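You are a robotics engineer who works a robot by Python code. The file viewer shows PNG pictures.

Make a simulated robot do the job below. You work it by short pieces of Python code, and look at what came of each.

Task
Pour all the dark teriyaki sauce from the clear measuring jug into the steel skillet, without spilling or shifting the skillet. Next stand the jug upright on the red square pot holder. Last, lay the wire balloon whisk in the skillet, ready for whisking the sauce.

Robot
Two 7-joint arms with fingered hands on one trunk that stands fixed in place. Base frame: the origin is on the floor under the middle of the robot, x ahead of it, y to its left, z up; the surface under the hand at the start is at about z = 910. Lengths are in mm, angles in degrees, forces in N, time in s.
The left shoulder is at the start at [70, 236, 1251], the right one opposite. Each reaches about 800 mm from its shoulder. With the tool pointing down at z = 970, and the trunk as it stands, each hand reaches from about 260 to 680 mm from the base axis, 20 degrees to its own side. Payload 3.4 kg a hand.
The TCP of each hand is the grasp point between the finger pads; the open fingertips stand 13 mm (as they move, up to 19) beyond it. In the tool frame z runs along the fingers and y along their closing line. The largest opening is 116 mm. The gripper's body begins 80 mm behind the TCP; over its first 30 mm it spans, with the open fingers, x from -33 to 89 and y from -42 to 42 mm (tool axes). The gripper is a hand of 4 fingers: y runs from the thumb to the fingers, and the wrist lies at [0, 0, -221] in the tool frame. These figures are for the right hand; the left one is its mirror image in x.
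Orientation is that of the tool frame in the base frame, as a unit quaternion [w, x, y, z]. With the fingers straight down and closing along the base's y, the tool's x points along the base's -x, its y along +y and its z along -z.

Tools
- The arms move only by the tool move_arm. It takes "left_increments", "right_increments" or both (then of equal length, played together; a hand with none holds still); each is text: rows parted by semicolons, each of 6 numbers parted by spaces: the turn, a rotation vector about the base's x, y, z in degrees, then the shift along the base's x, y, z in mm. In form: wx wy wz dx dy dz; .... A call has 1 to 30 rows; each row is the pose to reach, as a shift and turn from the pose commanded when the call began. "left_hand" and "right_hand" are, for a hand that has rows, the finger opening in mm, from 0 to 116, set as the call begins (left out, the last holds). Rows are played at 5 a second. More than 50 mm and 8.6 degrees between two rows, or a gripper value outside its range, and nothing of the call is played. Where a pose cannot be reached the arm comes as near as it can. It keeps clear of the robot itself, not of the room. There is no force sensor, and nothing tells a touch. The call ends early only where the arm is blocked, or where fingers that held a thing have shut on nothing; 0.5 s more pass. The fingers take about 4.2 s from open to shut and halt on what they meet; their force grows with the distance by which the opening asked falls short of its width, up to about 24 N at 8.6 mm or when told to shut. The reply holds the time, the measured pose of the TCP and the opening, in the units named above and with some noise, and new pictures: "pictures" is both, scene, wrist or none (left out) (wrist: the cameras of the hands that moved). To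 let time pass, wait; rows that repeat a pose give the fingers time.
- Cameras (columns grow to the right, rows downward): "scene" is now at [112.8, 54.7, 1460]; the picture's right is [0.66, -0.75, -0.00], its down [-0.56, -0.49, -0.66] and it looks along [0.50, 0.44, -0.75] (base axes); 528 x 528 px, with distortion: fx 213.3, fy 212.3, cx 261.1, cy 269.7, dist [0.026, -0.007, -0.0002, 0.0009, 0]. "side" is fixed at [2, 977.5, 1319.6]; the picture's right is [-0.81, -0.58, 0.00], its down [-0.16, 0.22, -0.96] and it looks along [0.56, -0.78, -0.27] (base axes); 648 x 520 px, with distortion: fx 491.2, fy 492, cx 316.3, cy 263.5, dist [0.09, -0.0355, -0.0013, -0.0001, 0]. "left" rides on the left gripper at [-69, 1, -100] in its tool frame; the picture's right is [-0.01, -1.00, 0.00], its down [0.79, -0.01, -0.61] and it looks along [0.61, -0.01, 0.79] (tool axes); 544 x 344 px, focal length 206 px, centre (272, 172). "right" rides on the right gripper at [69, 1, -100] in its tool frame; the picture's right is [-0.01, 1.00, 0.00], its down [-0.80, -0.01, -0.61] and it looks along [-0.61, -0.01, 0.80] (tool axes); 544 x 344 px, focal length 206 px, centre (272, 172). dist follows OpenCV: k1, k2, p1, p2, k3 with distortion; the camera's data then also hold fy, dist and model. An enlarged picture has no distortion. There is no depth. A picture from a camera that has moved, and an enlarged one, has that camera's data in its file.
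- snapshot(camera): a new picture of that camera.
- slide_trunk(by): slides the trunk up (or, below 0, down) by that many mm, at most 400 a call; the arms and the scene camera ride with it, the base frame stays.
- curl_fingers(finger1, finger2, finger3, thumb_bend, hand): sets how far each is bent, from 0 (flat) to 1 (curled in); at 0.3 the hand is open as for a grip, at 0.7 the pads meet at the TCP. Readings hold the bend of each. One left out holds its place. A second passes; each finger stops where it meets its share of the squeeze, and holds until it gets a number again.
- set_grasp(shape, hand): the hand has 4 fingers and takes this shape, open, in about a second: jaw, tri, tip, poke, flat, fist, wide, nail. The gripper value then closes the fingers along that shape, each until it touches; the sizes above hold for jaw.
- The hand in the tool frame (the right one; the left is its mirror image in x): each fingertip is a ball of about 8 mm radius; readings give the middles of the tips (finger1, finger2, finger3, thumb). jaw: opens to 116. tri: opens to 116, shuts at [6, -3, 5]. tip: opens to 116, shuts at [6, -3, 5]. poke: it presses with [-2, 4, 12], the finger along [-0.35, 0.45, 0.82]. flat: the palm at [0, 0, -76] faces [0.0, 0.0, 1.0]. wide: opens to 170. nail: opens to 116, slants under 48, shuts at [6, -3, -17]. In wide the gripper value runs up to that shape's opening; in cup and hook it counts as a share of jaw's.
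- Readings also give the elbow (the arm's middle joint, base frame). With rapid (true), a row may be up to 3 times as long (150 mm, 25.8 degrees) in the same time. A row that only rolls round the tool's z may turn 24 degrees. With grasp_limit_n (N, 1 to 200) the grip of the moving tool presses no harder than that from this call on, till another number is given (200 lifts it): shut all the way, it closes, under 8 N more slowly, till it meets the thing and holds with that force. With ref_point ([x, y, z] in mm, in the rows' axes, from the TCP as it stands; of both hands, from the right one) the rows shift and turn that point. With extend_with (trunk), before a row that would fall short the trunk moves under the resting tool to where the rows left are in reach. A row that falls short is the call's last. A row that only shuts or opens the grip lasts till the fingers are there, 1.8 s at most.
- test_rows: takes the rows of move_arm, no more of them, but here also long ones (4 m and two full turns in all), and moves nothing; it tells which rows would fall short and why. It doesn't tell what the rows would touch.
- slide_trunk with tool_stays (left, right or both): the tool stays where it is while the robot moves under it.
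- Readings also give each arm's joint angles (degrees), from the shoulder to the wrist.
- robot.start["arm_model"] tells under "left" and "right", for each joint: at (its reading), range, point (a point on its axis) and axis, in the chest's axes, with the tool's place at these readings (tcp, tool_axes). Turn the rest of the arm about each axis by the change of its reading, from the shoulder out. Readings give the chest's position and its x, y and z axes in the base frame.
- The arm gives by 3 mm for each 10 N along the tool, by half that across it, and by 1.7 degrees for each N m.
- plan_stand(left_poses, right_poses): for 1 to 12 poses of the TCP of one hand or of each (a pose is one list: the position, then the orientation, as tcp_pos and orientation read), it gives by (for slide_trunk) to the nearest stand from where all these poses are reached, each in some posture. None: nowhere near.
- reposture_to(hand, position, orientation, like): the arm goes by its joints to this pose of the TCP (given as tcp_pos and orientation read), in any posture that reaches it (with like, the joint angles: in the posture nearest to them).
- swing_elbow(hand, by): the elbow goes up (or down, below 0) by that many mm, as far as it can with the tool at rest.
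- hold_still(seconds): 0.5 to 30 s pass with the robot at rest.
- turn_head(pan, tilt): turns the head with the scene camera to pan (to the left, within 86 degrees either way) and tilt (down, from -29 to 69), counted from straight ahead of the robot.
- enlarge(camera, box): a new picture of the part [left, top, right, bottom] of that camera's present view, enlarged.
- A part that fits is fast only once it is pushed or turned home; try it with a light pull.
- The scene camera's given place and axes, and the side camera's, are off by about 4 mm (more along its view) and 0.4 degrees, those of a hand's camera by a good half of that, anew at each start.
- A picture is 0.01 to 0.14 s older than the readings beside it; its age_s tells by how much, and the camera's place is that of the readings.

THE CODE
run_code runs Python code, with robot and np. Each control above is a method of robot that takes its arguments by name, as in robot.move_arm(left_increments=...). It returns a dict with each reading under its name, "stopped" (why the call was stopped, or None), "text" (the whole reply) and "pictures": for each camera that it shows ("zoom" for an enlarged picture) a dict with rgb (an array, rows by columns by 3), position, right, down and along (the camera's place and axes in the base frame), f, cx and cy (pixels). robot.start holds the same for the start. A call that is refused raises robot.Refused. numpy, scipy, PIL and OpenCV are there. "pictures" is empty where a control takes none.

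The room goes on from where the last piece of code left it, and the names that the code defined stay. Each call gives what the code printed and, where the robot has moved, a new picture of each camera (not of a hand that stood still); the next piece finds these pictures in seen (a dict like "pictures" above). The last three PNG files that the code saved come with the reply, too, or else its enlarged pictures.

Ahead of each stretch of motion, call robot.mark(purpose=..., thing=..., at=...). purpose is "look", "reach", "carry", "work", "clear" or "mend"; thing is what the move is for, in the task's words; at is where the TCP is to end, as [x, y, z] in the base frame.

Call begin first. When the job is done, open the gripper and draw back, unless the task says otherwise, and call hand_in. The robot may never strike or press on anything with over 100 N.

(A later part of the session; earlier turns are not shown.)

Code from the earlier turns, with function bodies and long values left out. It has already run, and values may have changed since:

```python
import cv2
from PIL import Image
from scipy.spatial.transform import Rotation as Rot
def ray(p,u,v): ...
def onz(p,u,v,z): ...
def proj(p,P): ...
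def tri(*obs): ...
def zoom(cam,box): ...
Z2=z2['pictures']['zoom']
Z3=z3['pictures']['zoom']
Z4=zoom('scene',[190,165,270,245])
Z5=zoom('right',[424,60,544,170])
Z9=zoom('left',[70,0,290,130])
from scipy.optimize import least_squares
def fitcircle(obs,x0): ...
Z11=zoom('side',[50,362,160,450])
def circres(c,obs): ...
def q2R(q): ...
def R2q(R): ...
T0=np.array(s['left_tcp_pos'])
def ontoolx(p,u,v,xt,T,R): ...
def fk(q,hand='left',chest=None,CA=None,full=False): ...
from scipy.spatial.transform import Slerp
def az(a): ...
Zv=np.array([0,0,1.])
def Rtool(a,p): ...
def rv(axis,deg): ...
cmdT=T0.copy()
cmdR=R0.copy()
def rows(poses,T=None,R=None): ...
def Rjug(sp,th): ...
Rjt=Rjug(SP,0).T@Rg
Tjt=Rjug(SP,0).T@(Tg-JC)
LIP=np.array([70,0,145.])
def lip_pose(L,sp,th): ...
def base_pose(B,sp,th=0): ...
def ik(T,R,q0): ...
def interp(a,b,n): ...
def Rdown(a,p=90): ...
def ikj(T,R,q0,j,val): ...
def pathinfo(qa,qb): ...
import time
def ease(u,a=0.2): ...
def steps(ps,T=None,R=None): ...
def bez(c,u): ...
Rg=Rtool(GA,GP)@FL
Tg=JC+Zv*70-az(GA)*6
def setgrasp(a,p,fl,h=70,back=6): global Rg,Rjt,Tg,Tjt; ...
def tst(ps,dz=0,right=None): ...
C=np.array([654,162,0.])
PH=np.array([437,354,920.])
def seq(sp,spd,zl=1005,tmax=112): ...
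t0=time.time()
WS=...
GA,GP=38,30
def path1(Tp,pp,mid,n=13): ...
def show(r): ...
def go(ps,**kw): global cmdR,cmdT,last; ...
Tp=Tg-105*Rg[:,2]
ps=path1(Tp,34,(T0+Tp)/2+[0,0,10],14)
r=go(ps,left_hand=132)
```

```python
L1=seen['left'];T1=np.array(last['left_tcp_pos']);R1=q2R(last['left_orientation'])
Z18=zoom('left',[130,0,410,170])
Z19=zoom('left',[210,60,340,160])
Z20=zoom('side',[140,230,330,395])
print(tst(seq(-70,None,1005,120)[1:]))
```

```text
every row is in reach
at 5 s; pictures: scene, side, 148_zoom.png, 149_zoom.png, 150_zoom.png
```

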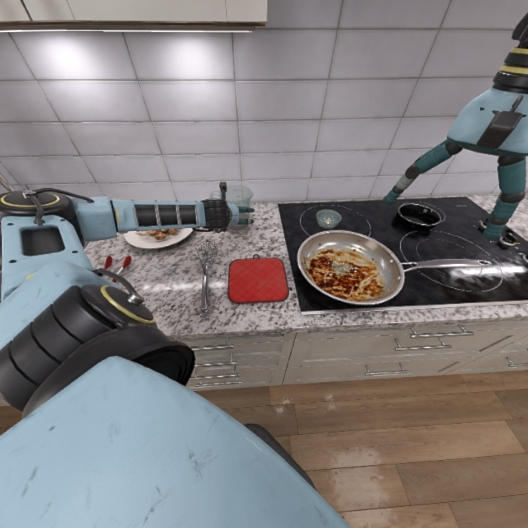

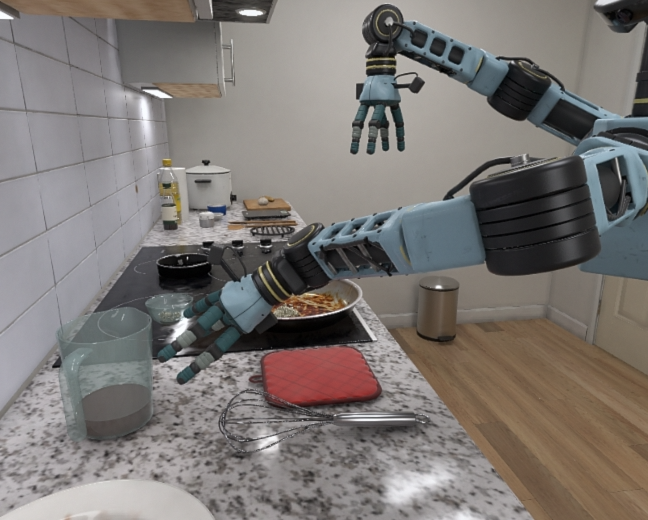

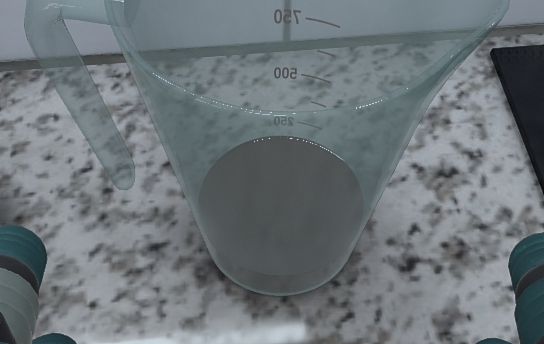

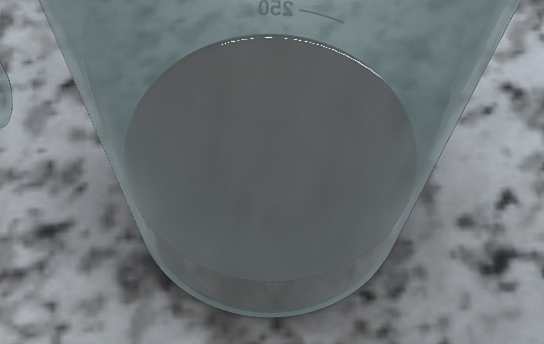

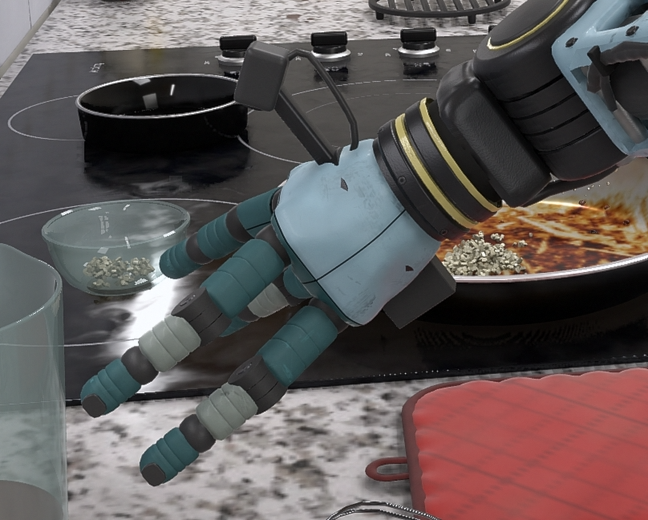

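```python
baseL=(Z19,[(165,277),(200,301),(235,313),(272,317),(320,311),(355,293),(378,270)])
liqL=(Z19,[(125,160),(140,106),(180,62),(225,42),(270,35),(330,45),(380,76),(407,115),(417,160),(400,222),(350,265),(272,281),(200,266),(145,220)])
rimL=(Z18,[(108,15),(125,48),(157,78),(200,100),(240,111),(285,115),(345,111),(385,101)])
for z in (910,912,914):
    o=least_squares(lambda x:circres([x[0],x[1],z,x[2]],[baseL]),[600,630,50],diff_step=1e-4);print('base',z,o.x,np.round(o.fun,1))
for z in (935,938,941):
    o=least_squares(lambda x:circres([x[0],x[1],z,x[2]],[liqL]),[600,630,50],diff_step=1e-4);print('liq',z,o.x,np.round(o.fun,1))
for z in (1052,1056,1060):
    o=least_squares(lambda x:circres([x[0],x[1],z,x[2]],[rimL]),[600,630,58],diff_step=1e-4);print('rim',z,o.x,np.round(o.fun,1))
print('handle bottom',tri((Z18,124,186),(Z4,166,337)),tri((Z18,124,186),(Z11,168,455)))
print('hob corner',tri((Z18,491,49),(Z3,355,111)),onz(Z18,491,49,913))
# side camera offset from known fingertips
ft=np.array(last['left_fingertips'])@R1.T+T1
print(proj(Z20,ft))
for nm,uv in [('tip',(101,396)),('dip',(141,364)),('pip',(205,312)),('base',(272,250))]:
    print(nm,ontoolx(Z20,*uv,-19,T1,R1))
print('palm top corner', [R1.T@((lambda o,d:o+d*((yy-R1[:,1]@(o-T1))/(R1[:,1]@d)))(*ray(Z20,*uv))-T1) for uv,yy in (((272,218),32),((276,188),-30),((350,326),35),((101,396),73.5),((160,464),74),((240,100),10),((275,110),10))])
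```

```text
base 910 [616.55 626.95  51.99] [ 0.6 -0.3 -0.8 -0.7  1.4  0.9 -1.1]
base 912 [615.47 626.14  51.53] [ 0.7 -0.3 -0.9 -0.7  1.4  0.9 -1.1]
base 914 [614.4  625.33  51.08] [ 0.7 -0.3 -0.9 -0.7  1.4  0.9 -1.1]
liq 935 [616.81 626.3   50.49] [ 0.7 -0.7  0.1 -0.5  0.3  0.9  0.4 -1.  -1.1  1.4  0.9 -1.5 -0.1  0.3]
liq 938 [615.01 624.95  49.75] [ 0.7 -0.7  0.1 -0.5  0.3  0.9  0.4 -1.  -1.1  1.4  0.9 -1.5 -0.1  0.3]
liq 941 [613.21 623.61  49.02] [ 0.7 -0.7  0.1 -0.5  0.3  0.9  0.4 -1.  -1.1  1.4  0.9 -1.5 -0.1  0.3]
rim 1052 [620.36 628.32  62.39] [-0.5  0.3  0.6  0.4 -0.  -1.2 -0.4  0.8]
rim 1056 [614.66 624.09  59.59] [-0.5  0.3  0.6  0.4 -0.  -1.2 -0.4  0.8]
rim 1060 [608.96 619.85  56.8 ] [-0.5  0.3  0.6  0.4 -0.  -1.2 -0.4  0.8]
handle bottom (array([568.3 , 717.62, 925.14]), [0.5, 0.5]) (array([563.49, 706.65, 938.75]), [0.1, 0.1])
hob corner (array([849.63, 595.81, 907.79]), [3.1, 3.1]) [847.1 595.6 913. ]
[[103.82 387.85]
 [163.64 457.73]
 [225.24 316.87]
 [178.67 257.11]]
tip [-19.    82.27  -1.2 ]
dip [-19.    74.72 -18.98]
pip [-19.    61.14 -47.78]
base [-19.    34.28 -76.75]
palm top corner [array([-29.9 ,  32.  , -84.59]), array([-28.13, -30.  , -74.41]), array([ 27.35,  35.  , -83.17]), array([-16.93,  73.5 ,   3.23]), array([20.35, 74.  ,  2.62]), array([-75.58,  10.  , -98.3 ]), array([ -63.63,   10.  , -107.75])]
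at 5 s; pictures: none, as the robot has not moved
```

```python
JC=np.array([613.3,624.3,910.]);SP=-59
setgrasp(38,30,np.eye(3),h=63,back=6.5)
a=(cmdT.copy(),cmdR.copy());sl=Slerp([0,1],Rot.from_matrix([a[1],Rg]))
ps=[(a[0]+(Tg-a[0])*u,sl(float(u)).as_matrix()) for u in ease(np.linspace(0,1,8)[1:],0.35)]
print(steps(ps),tst(ps+seq(-70,None,1005,120)[2:]))
assert 'every' in tst(ps)
robot.mark(purpose='reach',thing='clear measuring jug',at=[float(v) for v in Tg])
r=go(ps)
L2=robot.snapshot(camera='left')['pictures']['left']
r=go([(Tg,Rg)],left_hand=0)
Z21=zoom('side',[30,270,250,450])
```

```text
(np.float64(24.7), np.float64(0.88)) every row is in reach
t 6.8 stopped None
left_tcp_pos [605.6, 619.6, 974.8]
left_orientation [0.473, -0.282, 0.819, 0.162]
left_width 132.0
left_bend [0.22, 0.21, 0.22, 0.31]
left_fingertips [[-19.1, 73.5, 0.1], [18.9, 74.2, -0.4], [19.2, -72.7, 0.3], [-18.7, -74.4, 0.2]]
left_joint angles [37.3, 68.6, -49.7, 75.4, -164.0, 40.1, -14.5]
left_elbow [157.4, 485.8, 1167.4]
chest position [4.2, 2.7, 1251.1]
err [-2.58 -0.7   1.8 ] [-0.07 -0.04 -0.05]
t 8.8 stopped None
left_tcp_pos [605.7, 619.9, 974.4]
left_orientation [0.473, -0.282, 0.818, 0.162]
left_width 118.6
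left_bend [0.33, 0.38, 0.35, 0.32]
left_fingertips [[-19.0, 62.1, 6.4], [18.7, 54.6, 4.9], [18.9, -58.8, 4.7], [-18.6, -69.3, 1.3]]
left_joint angles [37.3, 68.5, -49.7, 75.3, -164.2, 40.1, -14.4]
left_elbow [157.4, 485.8, 1167.4]
chest position [4.3, 3.0, 1251.1]
err [-2.48 -0.4   1.4 ] [-0.05 -0.09 -0.02]
at 9 s; pictures: scene, left, side, 158_zoom.png
```

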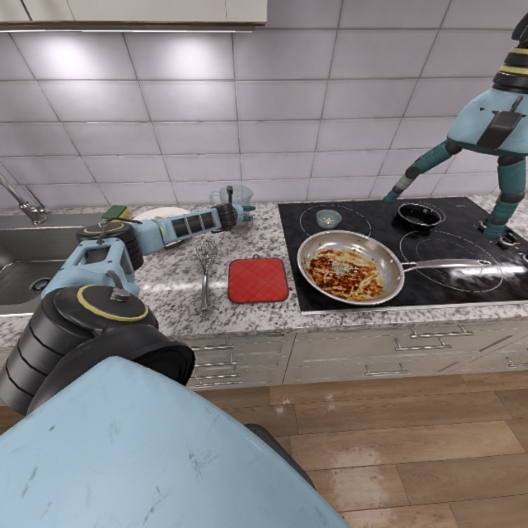

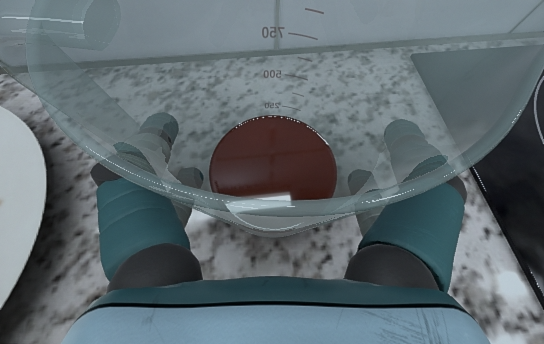

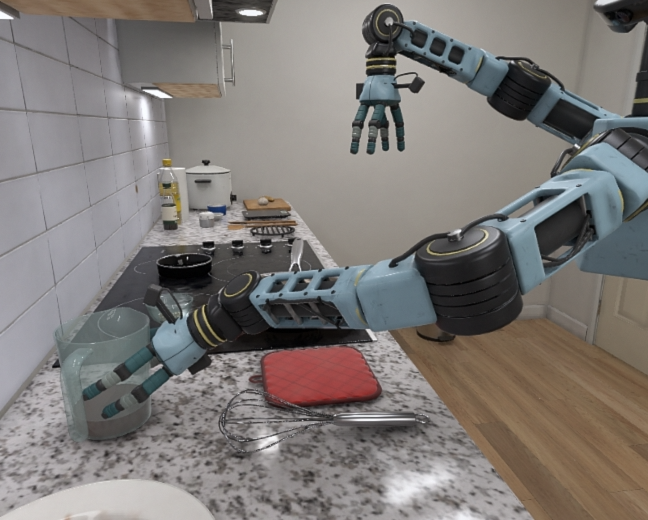

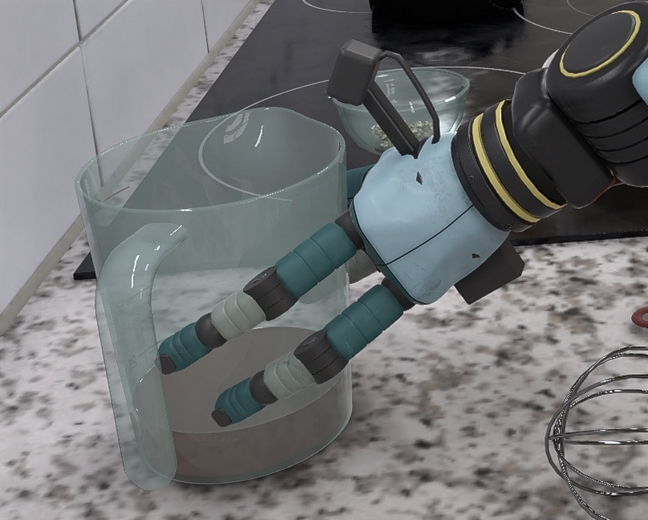

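```python
L3=seen['left'];print(last['text'])
Z22=zoom('left',[300,90,480,290])
Z23=zoom('left',[70,90,250,290])
Z24=zoom('scene',[195,170,275,250])
def jugcloud():
    t=np.linspace(0,2*np.pi,36,endpoint=False)
    return np.vstack([np.c_[r*np.cos(t),r*np.sin(t),np.full_like(t,z)] for r,z in ((50,0),(53,40),(56,90),(60,146))]+[[LIP]])
HC=np.array([[x,y,z] for x in(-29,29) for y,z in((78,5),(-78,5),(68,-45),(-68,-45),(42,-80),(-42,-80))]+[[x,y,z] for x in (-100,45) for y in(-18,18) for z in (-98,-130)]+[[r*np.cos(t),r*np.sin(t),z] for r,z in((38,-150),(52,-200),(52,-250)) for t in np.linspace(0,6.28,12)])
def ground(Pp):
    r=np.linalg.norm(Pp[:,:2]-C[:2],axis=1)
    return np.where(r<170,np.interp(r,[0,100,140,170],[932,925,965,965]),920)
def clear(T,R):
    Rj=R@Rjt.T;B=T-Rj@Tjt
    J=jugcloud()@Rj.T+B;H=HC@R.T+T
    return round((J[:,2]-ground(J)).min()),round((H[:,2]-ground(H)).min())
# pour onset angle from volume
g=np.array([[x,y,z] for x in np.arange(-60,60,2.)+1 for y in np.arange(-60,60,2.)+1 for z in np.arange(3,146,2.)+1])
g=g[np.hypot(g[:,0],g[:,1])<47.5+g[:,2]*10/146]
print('vol',(g[:,2]<28.5).sum()*8/1000)
for th in (50,55,60,65,70,75,80,85,90):
    Rj=Rjug(0,th);print(th,((g-LIP)@Rj[2]<0).sum()*8/1000,[clear(*lip_pose(C-az(-70)*25+Zv*z,-70,th)) for z in (1000,1020)])
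for th in (100,110,120): print(th,[clear(*lip_pose(C-az(-70)*20+Zv*z,-70,th)) for z in (1000,1020)])
```

```text
t: 8.8
left_tcp_pos: [605.7, 619.9, 974.4]
left_orientation: [0.473, -0.282, 0.818, 0.162]
left_width: 118.6
left_shape: wide
left_bend: [0.33, 0.38, 0.35, 0.32]
left_fingertips: [[-19.0, 62.1, 6.4], [18.7, 54.6, 4.9], [18.9, -58.8, 4.7], [-18.6, -69.3, 1.3]]
left_joint angles: [37.3, 68.5, -49.7, 75.3, -164.2, 40.1, -14.4]
left_elbow: [157.4, 485.8, 1167.4]
right_tcp_pos: [507.5, 47.3, 1280.1]
right_orientation: [-0.002, 0.0, 1.0, -0.001]
right_width: 116.0
right_shape: jaw
right_bend: [0.3, 0.3, 0.3, 0.3]
right_fingertips: [[18.4, 65.8, 5.5], [-19.2, 66.0, 4.8], [-19.1, -66.5, 5.4], [19.2, -66.3, 4.7]]
right_joint angles: [121.5, -15.4, -95.8, 26.3, -63.0, 110.7, 135.1]
right_elbow: [291.6, -138.9, 1384.8]
left joints allow a turn about the tool's z of: [170.0, -190.0]
trunk travel left (down, up): [-758.0, 182.0]
chest position: [4.3, 3.0, 1251.1]
chest axes: [[1.0, 0.0, -0.0028], [0.0, 1.0, -0.0021], [0.0028, 0.0021, 1.0]]
head pan, tilt: [41.3, 48.4]
vol 192.736
50 476.544 [(-43, -6), (-23, 14)]
55 356.736 [(-32, -5), (-12, 15)]
60 247.408 [(-20, -3), (0, 17)]
65 153.36 [(-8, 0), (12, 20)]
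70 78.48 [(4, 4), (24, 24)]
75 25.232 [(33, 9), (53, 29)]
80 0.528 [(42, 15), (62, 35)]
85 0.0 [(52, 22), (72, 42)]
90 0.0 [(55, 31), (75, 51)]
100 [(69, 28), (89, 48)]
110 [(69, 24), (89, 44)]
120 [(69, 21), (89, 41)]
at 9 s; pictures: 160_zoom.png, 161_zoom.png, 162_zoom.png
```

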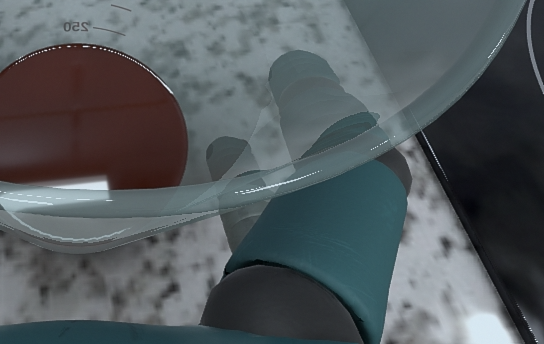

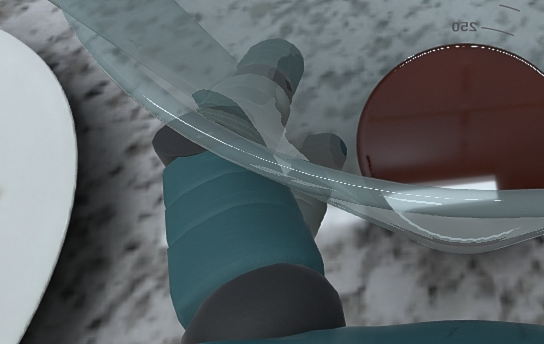

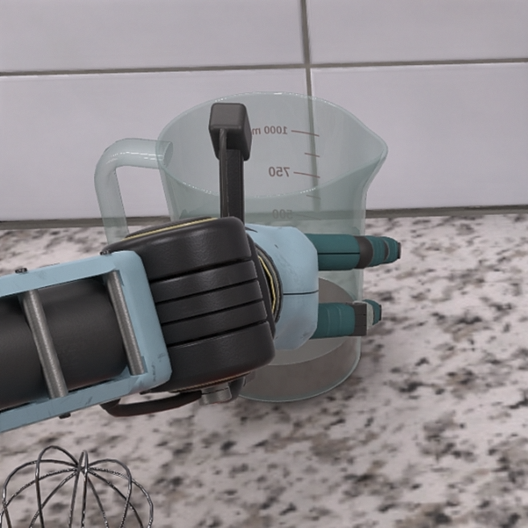

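```python
def pourpose(th,sp=-72):
    zl=np.interp(th,[45,52,60,68,76,90,120],[1068,1048,1031,1022,1016,1007,1007])
    d=np.interp(th,[45,52,60,68,90,120],[-28,-12,-2,0,-12,-20])
    return lip_pose(C+az(sp)*d+Zv*zl,sp,th)
liftps=[base_pose(JC+np.array([0,-dy,dz]),SP) for dy,dz in ((0,3),(0,10),(1,21),(4,33),(7,40))]
for sp in (-68,-72,-76,-80):
    print(sp,tst(liftps+[base_pose([610,480,1000],-64,15)]+[pourpose(th,sp) for th in (45,52,60,68,76,84,92,100,106,112,118,124)]))
print([clear(*pourpose(th)) for th in (45,52,60,68,76,84,92,100,106,112,118,124)])
robot.mark(purpose='carry',thing='clear measuring jug',at=[float(v) for v in pourpose(45)[0]])
r=go(liftps)
Z25=zoom('side',[30,270,250,450])
```

```text
-68 every row is in reach
-72 every row is in reach
-76 every row is in reach
-80 row 18 (row 18: joint 3, 5 at its end ; short by 9.0 mm and 6.0 degrees; another post
[(15, 59), (11, 48), (13, 42), (21, 47), (35, 47), (51, 46), (67, 39), (76, 35), (76, 33), (76, 30), (76, 28), (76, 25)]
t 10.3 stopped None
left_tcp_pos [605.2, 613.0, 1013.5]
left_orientation [0.473, -0.282, 0.819, 0.161]
left_width 118.5
left_bend [0.33, 0.38, 0.35, 0.32]
left_fingertips [[-19.0, 62.1, 6.4], [18.7, 54.6, 4.9], [18.9, -58.8, 4.7], [-18.6, -69.3, 1.3]]
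left_joint angles [39.7, 71.9, -48.5, 81.1, -159.2, 44.8, -18.2]
left_elbow [152.3, 490.5, 1182.7]
chest position [4.2, 3.4, 1251.2]
err [-2.98 -0.3   0.5 ] [-0.17 -0.07 -0.1 ]
at 10 s; pictures: scene, left, side, 168_zoom.png
```

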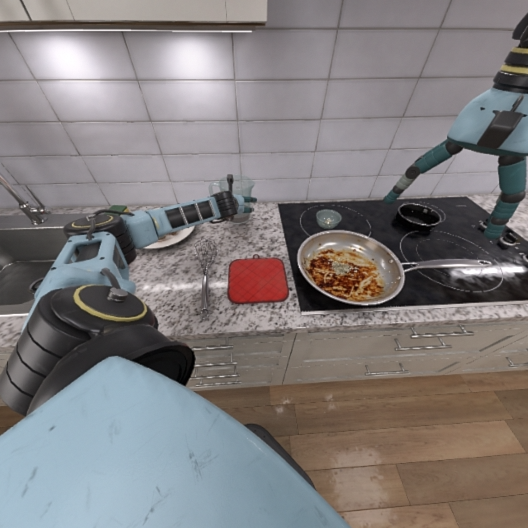

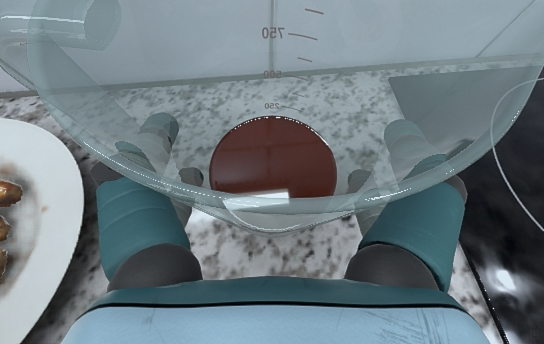

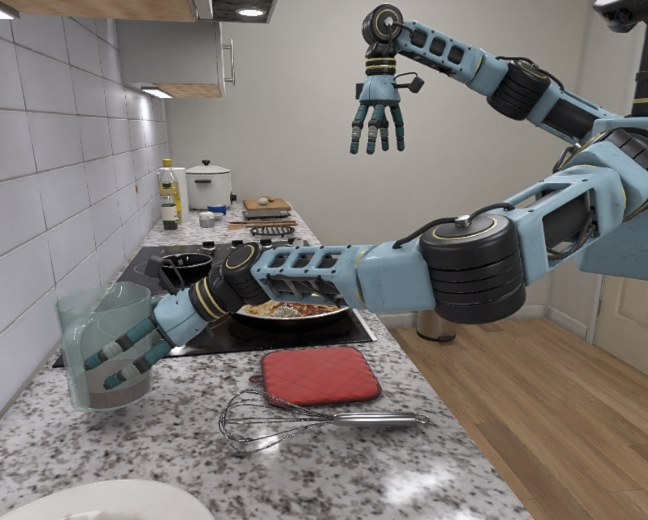

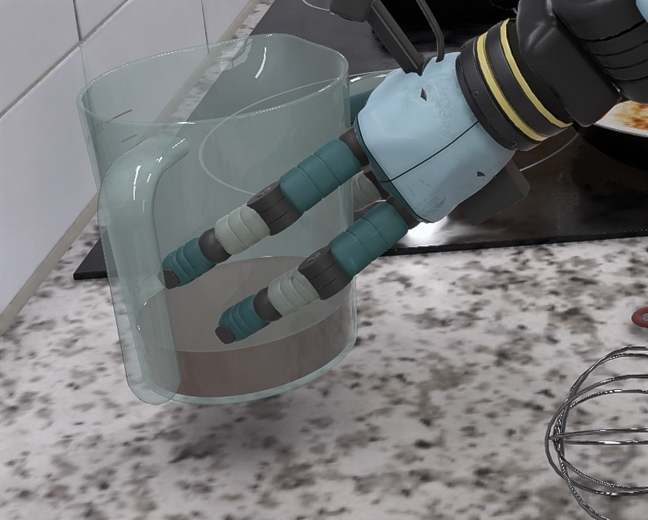

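```python
L4=seen['left']
SPP=-72
def pourpose(th,sp=SPP):
    zl=np.interp(th,[45,52,60,68,76,90,120],[1074,1055,1036,1023,1015,1005,1005])
    d=np.interp(th,[45,52,60,68,90,120],[-28,-14,-4,-2,-12,-20])
    return lip_pose(C+az(sp)*d+Zv*zl,sp,th)
def jbase(T,R): return T-R@Rjt.T@Tjt
B0=jbase(cmdT,cmdR);B1=jbase(*pourpose(45));print(B0,B1)
ps=[]
for u in ease(np.linspace(0,1,19)[1:],0.3):
    ps.append(base_pose(bez([B0,[610,510,1005],B1],u),SP+(SPP-SP)*u,45*u**1.8))
print(steps(ps),[clear(*p)[0] for p in ps])
t=tst(ps+[pourpose(th) for th in (52,60,68,76,84,92,100,106,112,118)]);print(t)
assert 'every' in t
r=go(ps)
Z26=zoom('side',[140,190,380,380])
Z27=zoom('scene',[260,170,420,330])
```

```text
[613.3 617.3 950. ] [ 598.37  333.22 1020.97]
(np.float64(30.0), np.float64(5.28)) [31, 33, 37, 42, 47, 53, 57, 61, 64, 66, 67, 68, 68, 53, 22, 21, 21, 21]
every row is in reach
t 14.5 stopped None
left_tcp_pos [603.9, 287.8, 1066.2]
left_orientation [0.419, 0.019, 0.8, 0.429]
left_width 119.7
left_bend [0.33, 0.38, 0.34, 0.33]
left_fingertips [[-18.9, 61.3, 6.2], [18.7, 54.6, 4.9], [18.4, -59.6, 4.7], [-18.9, -70.1, 1.8]]
left_joint angles [96.8, 34.9, -120.0, 101.7, -156.1, 99.4, -15.5]
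left_elbow [310.3, 372.3, 1266.6]
chest position [5.4, 2.0, 1251.4]
err [-2.27 -0.52  1.25] [-0.02  0.13 -0.19]
at 15 s; pictures: scene, left, side, 172_zoom.png, 173_zoom.png
```

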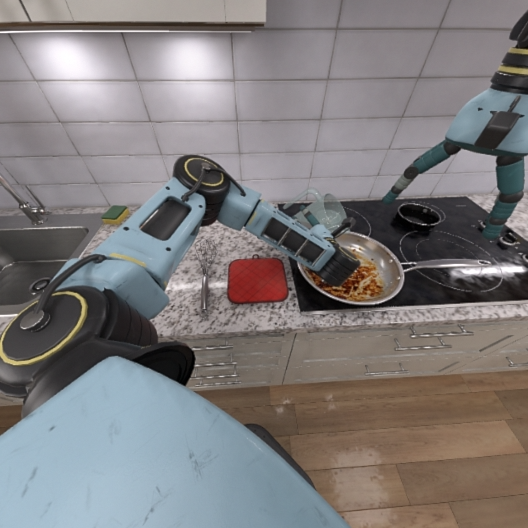

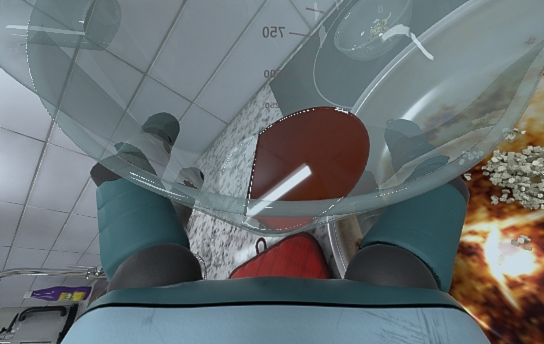

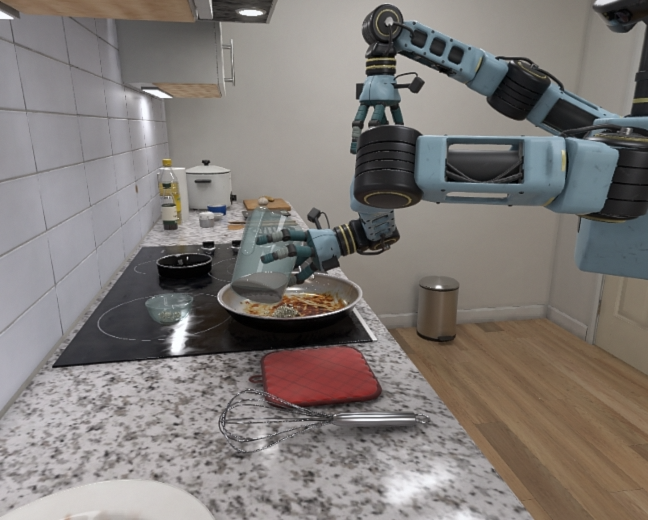

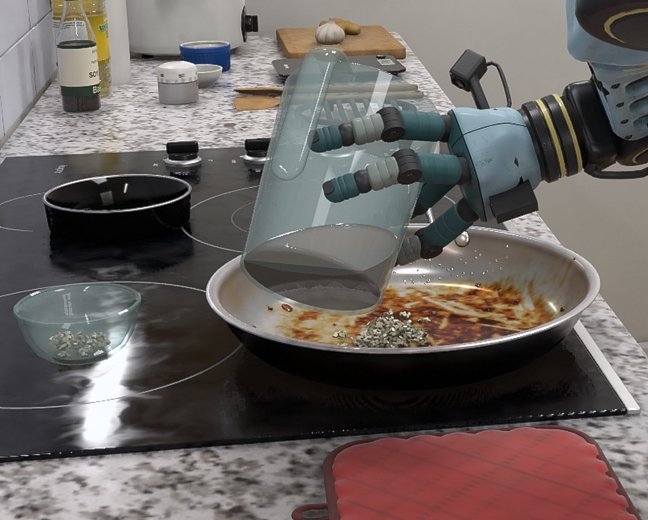

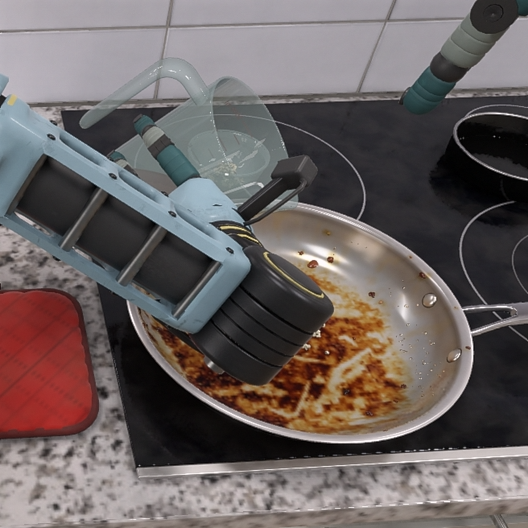

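```python
def overlay(p,sets,name):
    im=np.array(p['rgb']).astype(np.uint8).copy()
    for Pp,col in sets:
        for u,v in proj(p,Pp):
            if abs(u)<3000 and abs(v)<3000: cv2.circle(im,(int(round(u)),int(round(v))),1,col,-1)
    Image.fromarray(im).save(name)
Tn=np.array(last['left_tcp_pos']);Rn=q2R(last['left_orientation'])
Rj=Rn@Rjt.T;J=jugcloud()@Rj.T+jbase(Tn,Rn)
t=np.linspace(0,2*np.pi,60);RIM=np.c_[C[0]+159*np.cos(t),C[1]+159*np.sin(t),np.full_like(t,964)]
overlay(Z26,[(J,(255,0,0)),(RIM,(0,255,0)),(HC@Rn.T+Tn,(255,255,0))],'o1.png')
overlay(Z27,[(J,(255,0,0)),(RIM,(0,255,0)),(HC@Rn.T+Tn,(255,255,0))],'o2.png')
```

```text
at 15 s; pictures: o1.png, o2.png
```

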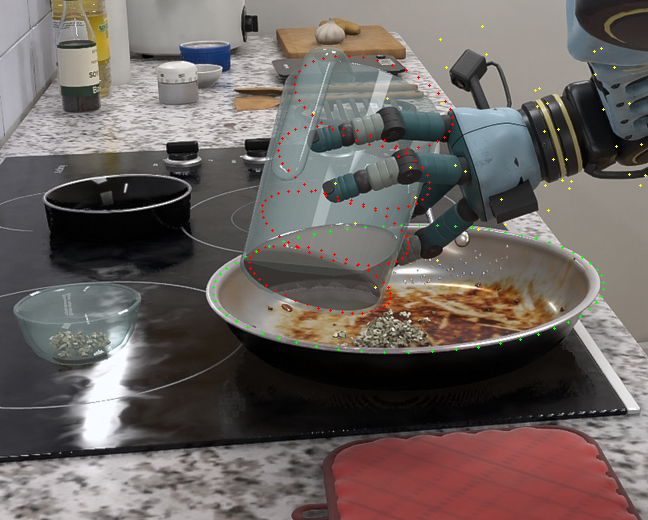

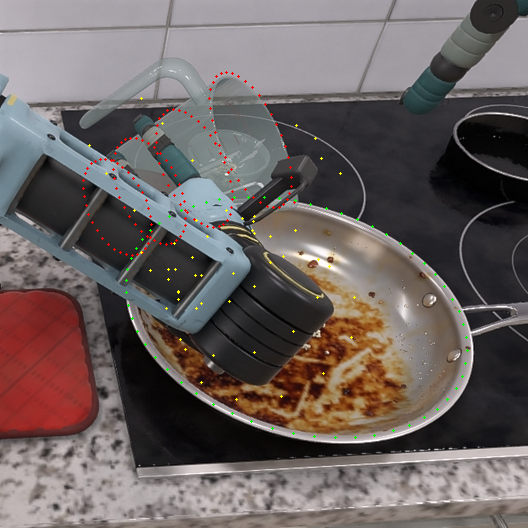

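```python
def pourpose(th,sp=SPP):
    zl=np.interp(th,[45,52,60,68,76,86,100,120],[1074,1055,1036,1023,1015,1009,1012,1022])
    d=np.interp(th,[45,52,60,68,90,120],[-28,-14,-4,-2,-12,-20])
    return lip_pose(C+az(sp)*d+Zv*zl,sp,th)
ths=[46.5,49.5,52.5,55.5,58,60]+list(np.linspace(60,84,25)[1:])
ps=[pourpose(th) for th in ths]
print(steps(ps),[clear(*p)[0] for p in ps])
t=tst(ps);print(t);assert 'every' in t
robot.mark(purpose='work',thing='dark teriyaki sauce from the clear measuring jug into the steel skillet',at=[float(v) for v in pourpose(108)[0]])
r=go(ps)
Z28=zoom('side',[170,190,390,370])
Z29=zoom('scene',[270,180,420,330])
```

```text
(np.float64(6.3), np.float64(3.0)) [20, 18, 16, 16, 16, 16, 17, 17, 18, 19, 20, 21, 21, 22, 24, 25, 27, 28, 30, 31, 33, 34, 36, 38, 40, 42, 44, 46, 48, 50]
every row is in reach
t 21.0 stopped None
left_tcp_pos [615.1, 252.9, 1071.7]
left_orientation [0.308, 0.191, 0.661, 0.657]
left_width 119.5
left_bend [0.34, 0.39, 0.34, 0.32]
left_fingertips [[-18.9, 61.3, 6.2], [19.1, 53.2, 4.9], [18.4, -59.6, 4.7], [-18.8, -71.2, 0.6]]
left_joint angles [96.8, 13.0, -135.5, 85.2, -152.8, 108.8, -36.7]
left_elbow [341.8, 278.3, 1261.5]
chest position [5.5, 0.5, 1251.9]
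err [-2.46 -0.36  1.24] [-0.18 -0.24  0.15]
at 21 s; pictures: scene, left, side, 177_zoom.png, 178_zoom.png
```

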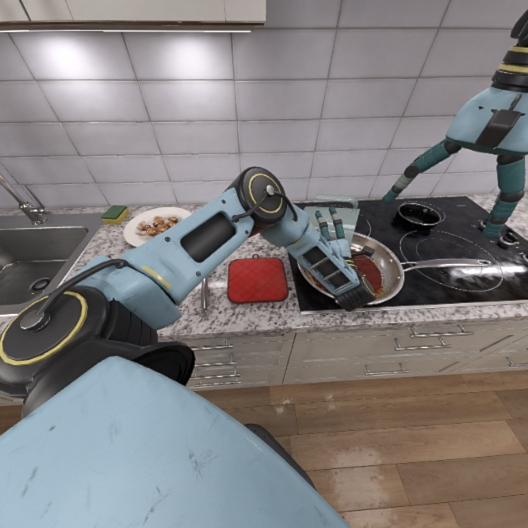

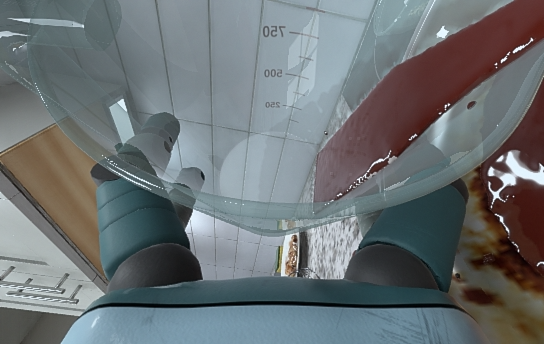

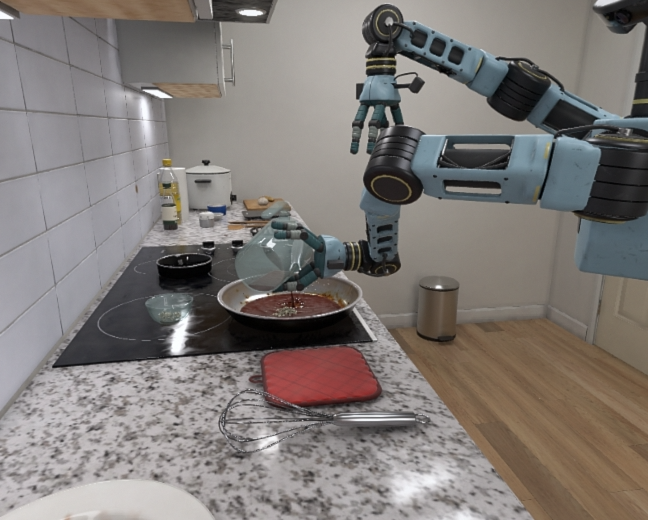

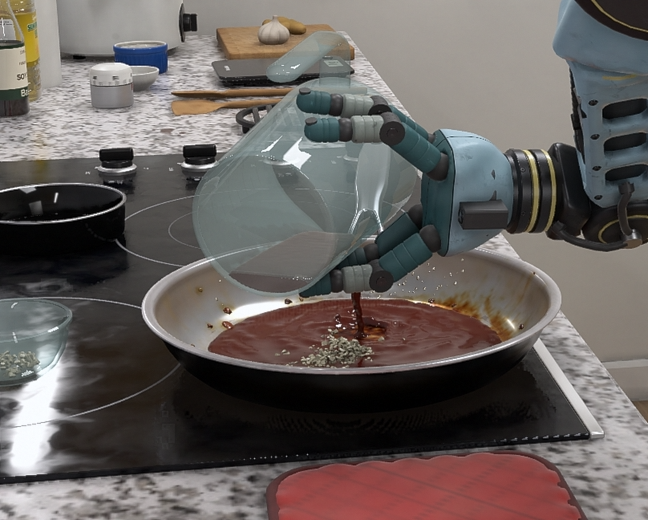

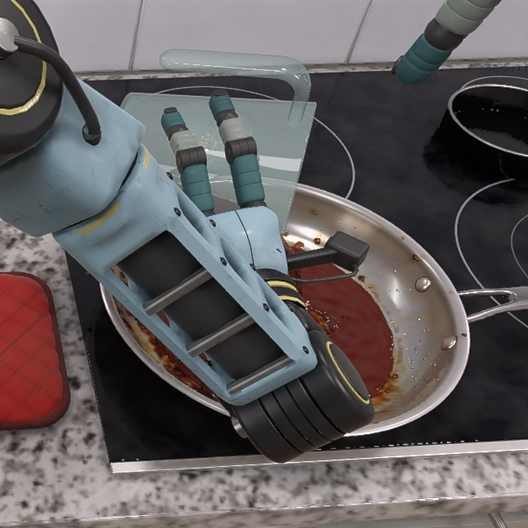

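```python
ths=[85,86.5,88,90,92,94.5,97,100,103,106,109,111,112]
ps=[pourpose(th) for th in ths]
t=tst(ps);print(t,clear(*ps[-1]));assert 'every' in t
r=go(ps)
r=robot.hold_still(seconds=2.0);show(r)
Z30=zoom('side',[170,190,390,370])
Z31=zoom('scene',[270,180,420,330])
```

```text
every row is in reach (87, 41)
t 26.2 stopped None
left_tcp_pos [624.8, 222.3, 1113.6]
left_orientation [0.206, 0.306, 0.512, 0.776]
left_width 120.3
left_bend [0.33, 0.39, 0.34, 0.33]
left_fingertips [[-18.9, 61.3, 6.2], [19.2, 53.9, 6.4], [18.4, -59.6, 4.7], [-17.2, -70.8, 1.3]]
left_joint angles [100.4, 3.5, -145.5, 81.5, -152.9, 111.6, -57.9]
left_elbow [342.1, 234.2, 1277.6]
chest position [5.5, 0.2, 1251.9]
err [-2.06 -2.35  0.71] [-0.01 -0.31 -0.06]
t 28.2 stopped None
left_tcp_pos [624.8, 222.2, 1113.6]
left_orientation [0.206, 0.306, 0.512, 0.776]
left_width 120.4
left_bend [0.33, 0.39, 0.34, 0.33]
left_fingertips [[-18.9, 61.3, 6.2], [19.2, 53.9, 6.4], [18.9, -59.4, 5.3], [-17.2, -70.8, 1.3]]
left_joint angles [100.4, 3.5, -145.6, 81.5, -152.9, 111.6, -57.9]
left_elbow [342.8, 238.0, 1274.0]
chest position [5.5, 0.3, 1251.9]
err [-2.06 -2.45  0.71] [-0.01 -0.31 -0.06]
at 28 s; pictures: scene, left, side, 183_zoom.png, 184_zoom.png
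```

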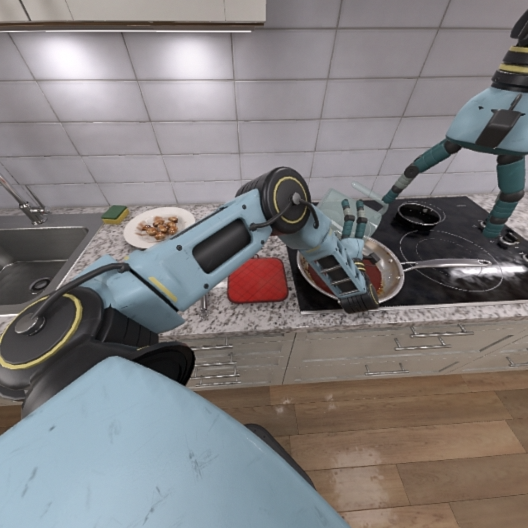

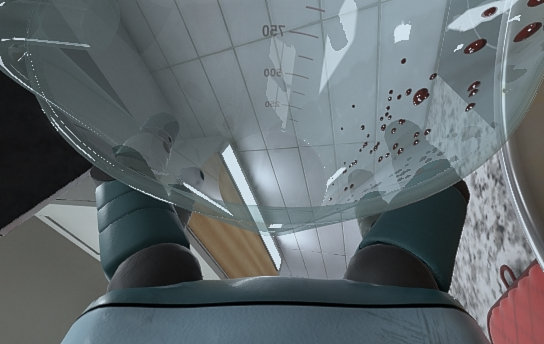

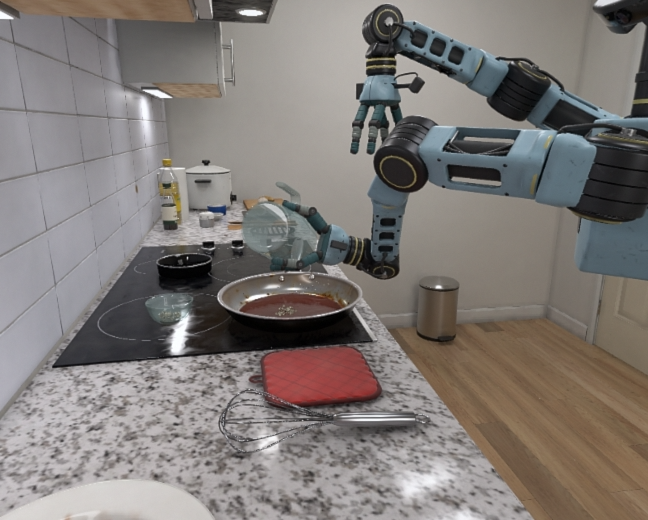

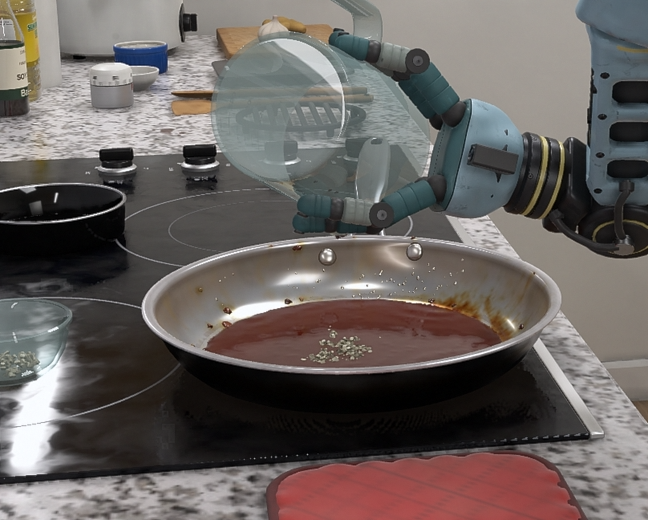

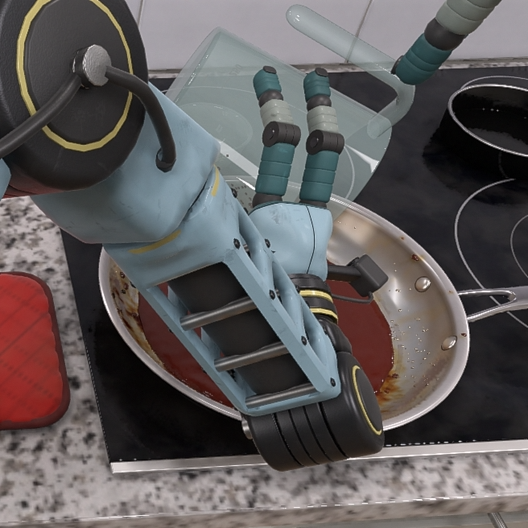

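```python
L5=seen['left']
Z32=zoom('side',[240,335,395,420])
for z in (914,918):
    print(z,'side',[onz(Z2,*u,z)[:2].round() for u in ((168,215),(330,121),(465,185),(340,268))])
    print(z,'left',[onz(Z9,*u,z)[:2].round() for u in ((311,0),(380,78),(440,140),(500,138),(543,95))])
    print(z,'right',[onz(Z5,*u,z)[:2].round() for u in ((52,0),(118,72),(190,70),(265,22))])
def way(spd,mid,n=22,ez=1.0):
    ps=[]
    B0=jbase(*pourpose(112));Bm=jbase(*pourpose(60));B1=PH+Zv*15
    for u in ease(np.linspace(0,1,n+1)[1:],0.15):
        th=112*(1-ease(min(u/0.8,1),0.2));sp=SPP+(spd-SPP)*ease(np.clip((u-0.25)/0.7,0,1),0.25)
        T=bez([pourpose(112)[0],[615,260,1085],[590,310,1085],mid,base_pose(B1+Zv*60,spd)[0],base_pose(B1,spd)[0]],u)
        ps.append((T,Rjug(sp,th)@Rjt))
    return ps
PH=np.array([440,357,918.])
def towhisk(d,back=75,n=4):
    a=(d[0]-back*d[1][:,2]+Zv*10,d[1]);b=(np.array([289,436,1000.]),Rtool(48,83))
    return [a]+interp(a,b,n)
for spd in (-105,-115,-125,-135):
    for mid in ([500,350,1090],[500,350,1130]):
        ps=way(spd,mid,18);d=base_pose(PH,spd)
        print(spd,mid,steps(ps),min(clear(*p)[0] for p in ps[:-2]),tst(ps+[d]+towhisk(d)+WS[1:]))
```

```text
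914 side [array([500., 436.]), array([496., 270.]), array([372., 297.]), array([381., 424.])]
914 left [array([409., 460.]), array([368., 421.]), array([331., 382.]), array([332., 338.]), array([359., 308.])]
914 right [array([511., 275.]), array([555., 335.]), array([554., 383.]), array([525., 419.])]
918 side [array([495., 441.]), array([491., 277.]), array([369., 304.]), array([377., 430.])]
918 left [array([409., 459.]), array([368., 420.]), array([331., 382.]), array([333., 338.]), array([359., 308.])]
918 right [array([510., 273.]), array([554., 332.]), array([553., 380.]), array([524., 416.])]
-105 [500, 350, 1090] (np.float64(21.8), np.float64(12.15)) 27 row 10, 11, 12, 13, 20, 21, 22, 23, 24, 25, 26, 27 (row 10: joint 3, 5 at its end ; s
-105 [500, 350, 1130] (np.float64(21.6), np.float64(12.15)) 28 row 11, 20, 21, 22, 23, 24, 25, 26, 27 (row 11: joint 3, 5 at its end ; short by 18.0
-115 [500, 350, 1090] (np.float64(21.8), np.float64(12.62)) 27 row 10, 11, 12, 13, 14, 21, 22, 23, 24, 25 (row 10: joint 3, 5 at its end ; short by 
-115 [500, 350, 1130] (np.float64(21.6), np.float64(12.62)) 28 row 10, 11, 21, 22, 23, 24, 25 (row 10: joint 3, 5 at its end ; short by 10.0 mm and 
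-125 [500, 350, 1090] (np.float64(21.8), np.float64(13.2)) 27 row 10, 11, 12, 13, 23 (row 10: joint 3, 5 at its end ; short by 24.0 mm and 14.0 deg
-125 [500, 350, 1130] (np.float64(21.6), np.float64(13.2)) 28 row 10, 11, 12, 23 (row 10: joint 3, 5 at its end ; short by 21.0 mm and 13.0 degrees
-135 [500, 350, 1090] (np.float64(21.8), np.float64(13.86)) 27 row 9, 10, 11, 12, 13 (row 9: joint 3, 5 at its end ; short by 9.0 mm and 5.0 degrees
-135 [500, 350, 1130] (np.float64(21.6), np.float64(13.86)) 28 row 9, 10, 11, 12 (row 9: joint 3, 5 at its end ; short by 6.0 mm and 4.0 degrees; an
at 31 s; pictures: scene, side, 186_zoom.png
```

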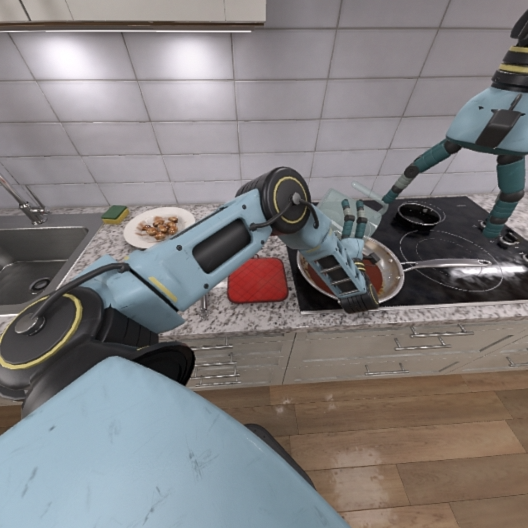

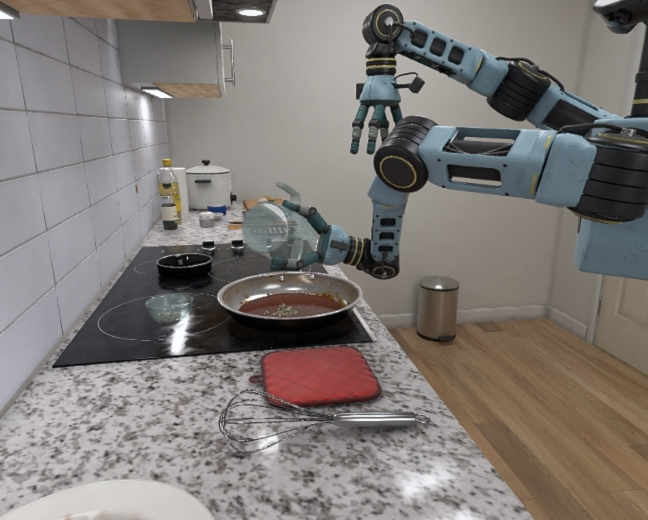

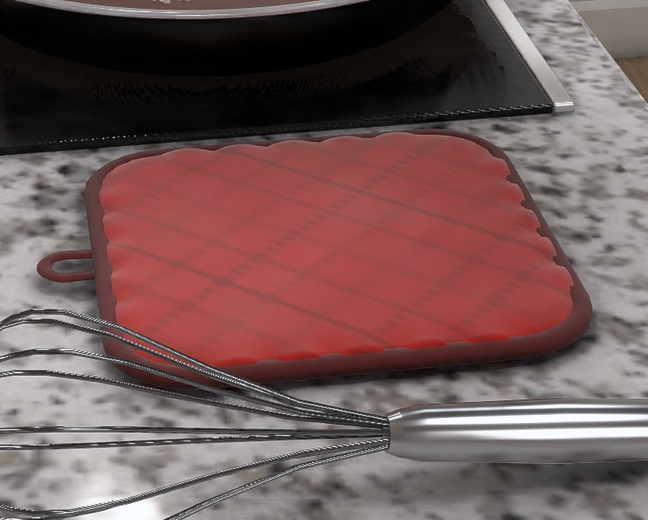

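```python
PH=np.array([440,356,918.])
def pitchd(R,sp,deg): return rv(az(sp+97+90),deg)@R
def downpose(spd,dz):
    T,R=base_pose(PH+Zv*dz,spd);return T,pitchd(R,spd,1.5)
def way(spd,mid,n=26,y0=0.4,ep=10):
    ps=[]
    for u in ease(np.linspace(0,1,n+1)[1:],0.12):
        th=112*(1-ease(min(u/0.72,1),0.12));sp=SPP+(spd-SPP)*ease(np.clip((u-y0)/(0.98-y0),0,1),0.25)
        T=bez([pourpose(112)[0],[618,250,1085],[595,300,1085],mid,downpose(spd,75)[0],downpose(spd,12)[0]],u)
        v=np.clip((u-0.3)/0.68,0,1)
        ps.append((T,pitchd(Rjug(sp,th)@Rjt,sp,1.5*u+ep*np.sin(np.pi*v)**2)))
    return ps
for spd in (-130,-137):
    for y0,ep in ((0.45,0),(0.45,8),(0.38,12)):
        ps=way(spd,[510,350,1120],18,y0,ep);d=downpose(spd,0)
        print(spd,y0,ep,steps(way(spd,[510,350,1120],26,y0,ep)),min(clear(*p)[0] for p in ps[:-2]),tst(ps+[d]+towhisk(d)+WS[1:]))
```

```text
-130 0.45 0 (np.float64(15.0), np.float64(9.94)) 27 every row is in reach
-130 0.45 8 (np.float64(15.0), np.float64(9.32)) 27 every row is in reach
-130 0.38 12 (np.float64(15.0), np.float64(9.1)) 27 every row is in reach
-137 0.45 0 (np.float64(15.0), np.float64(10.44)) 27 every row is in reach
-137 0.45 8 (np.float64(15.0), np.float64(9.77)) 27 every row is in reach
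-137 0.38 12 (np.float64(15.0), np.float64(9.4)) 27 every row is in reach
at 31 s; pictures: scene, side
```

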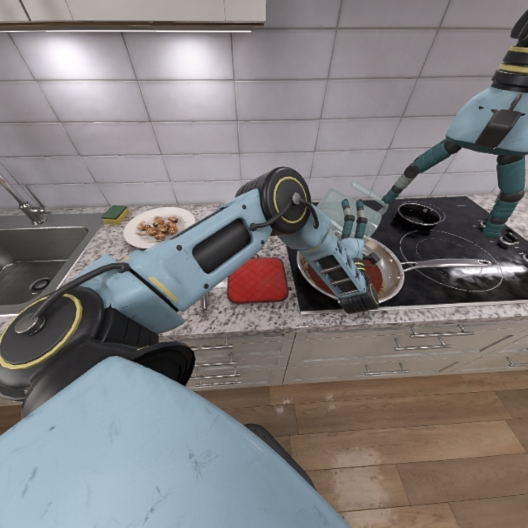

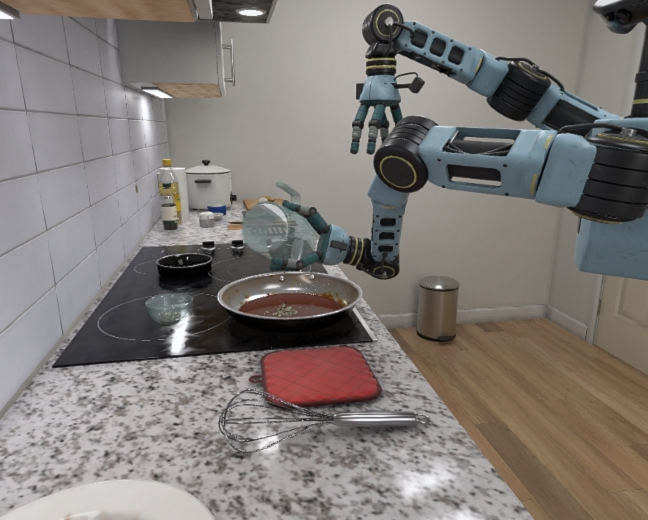

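```python
SPD=-132
ps=way(SPD,[510,350,1120],30,0.42,7)
print(steps(ps),[clear(*p)[0] for p in ps])
t=tst(ps);print(t);assert 'every' in t and steps(ps)[1]<8.55
robot.mark(purpose='carry',thing='jug onto the red square pot holder',at=[float(v) for v in downpose(SPD,0)[0]])
r=go(ps)
Z33=zoom('side',[220,250,420,420])
Z34=zoom('scene',[205,205,315,315])
```

```text
(np.float64(13.0), np.float64(8.11)) [87, 85, 84, 85, 89, 85, 76, 68, 62, 57, 74, 72, 73, 75, 77, 79, 81, 88, 86, 82, 76, 69, 62, 53, 44, 34, 23, 15, 10, 9]
every row is in reach
t 37.3 stopped None
left_tcp_pos [433.2, 357.9, 994.7]
left_orientation [0.465, 0.261, 0.833, -0.148]
left_width 120.3
left_bend [0.33, 0.39, 0.35, 0.33]
left_fingertips [[-18.9, 61.3, 6.2], [19.2, 53.9, 6.4], [18.9, -59.4, 5.3], [-19.0, -70.7, 0.7]]
left_joint angles [110.2, 115.4, -131.3, 120.5, -61.0, 27.6, -148.2]
left_elbow [-16.8, 491.7, 1198.5]
chest position [2.9, 2.9, 1251.2]
err [-1.48 -1.83  1.7 ] [-0.13  0.2   0.08]
at 37 s; pictures: scene, left, side, 205_zoom.png, 206_zoom.png
```

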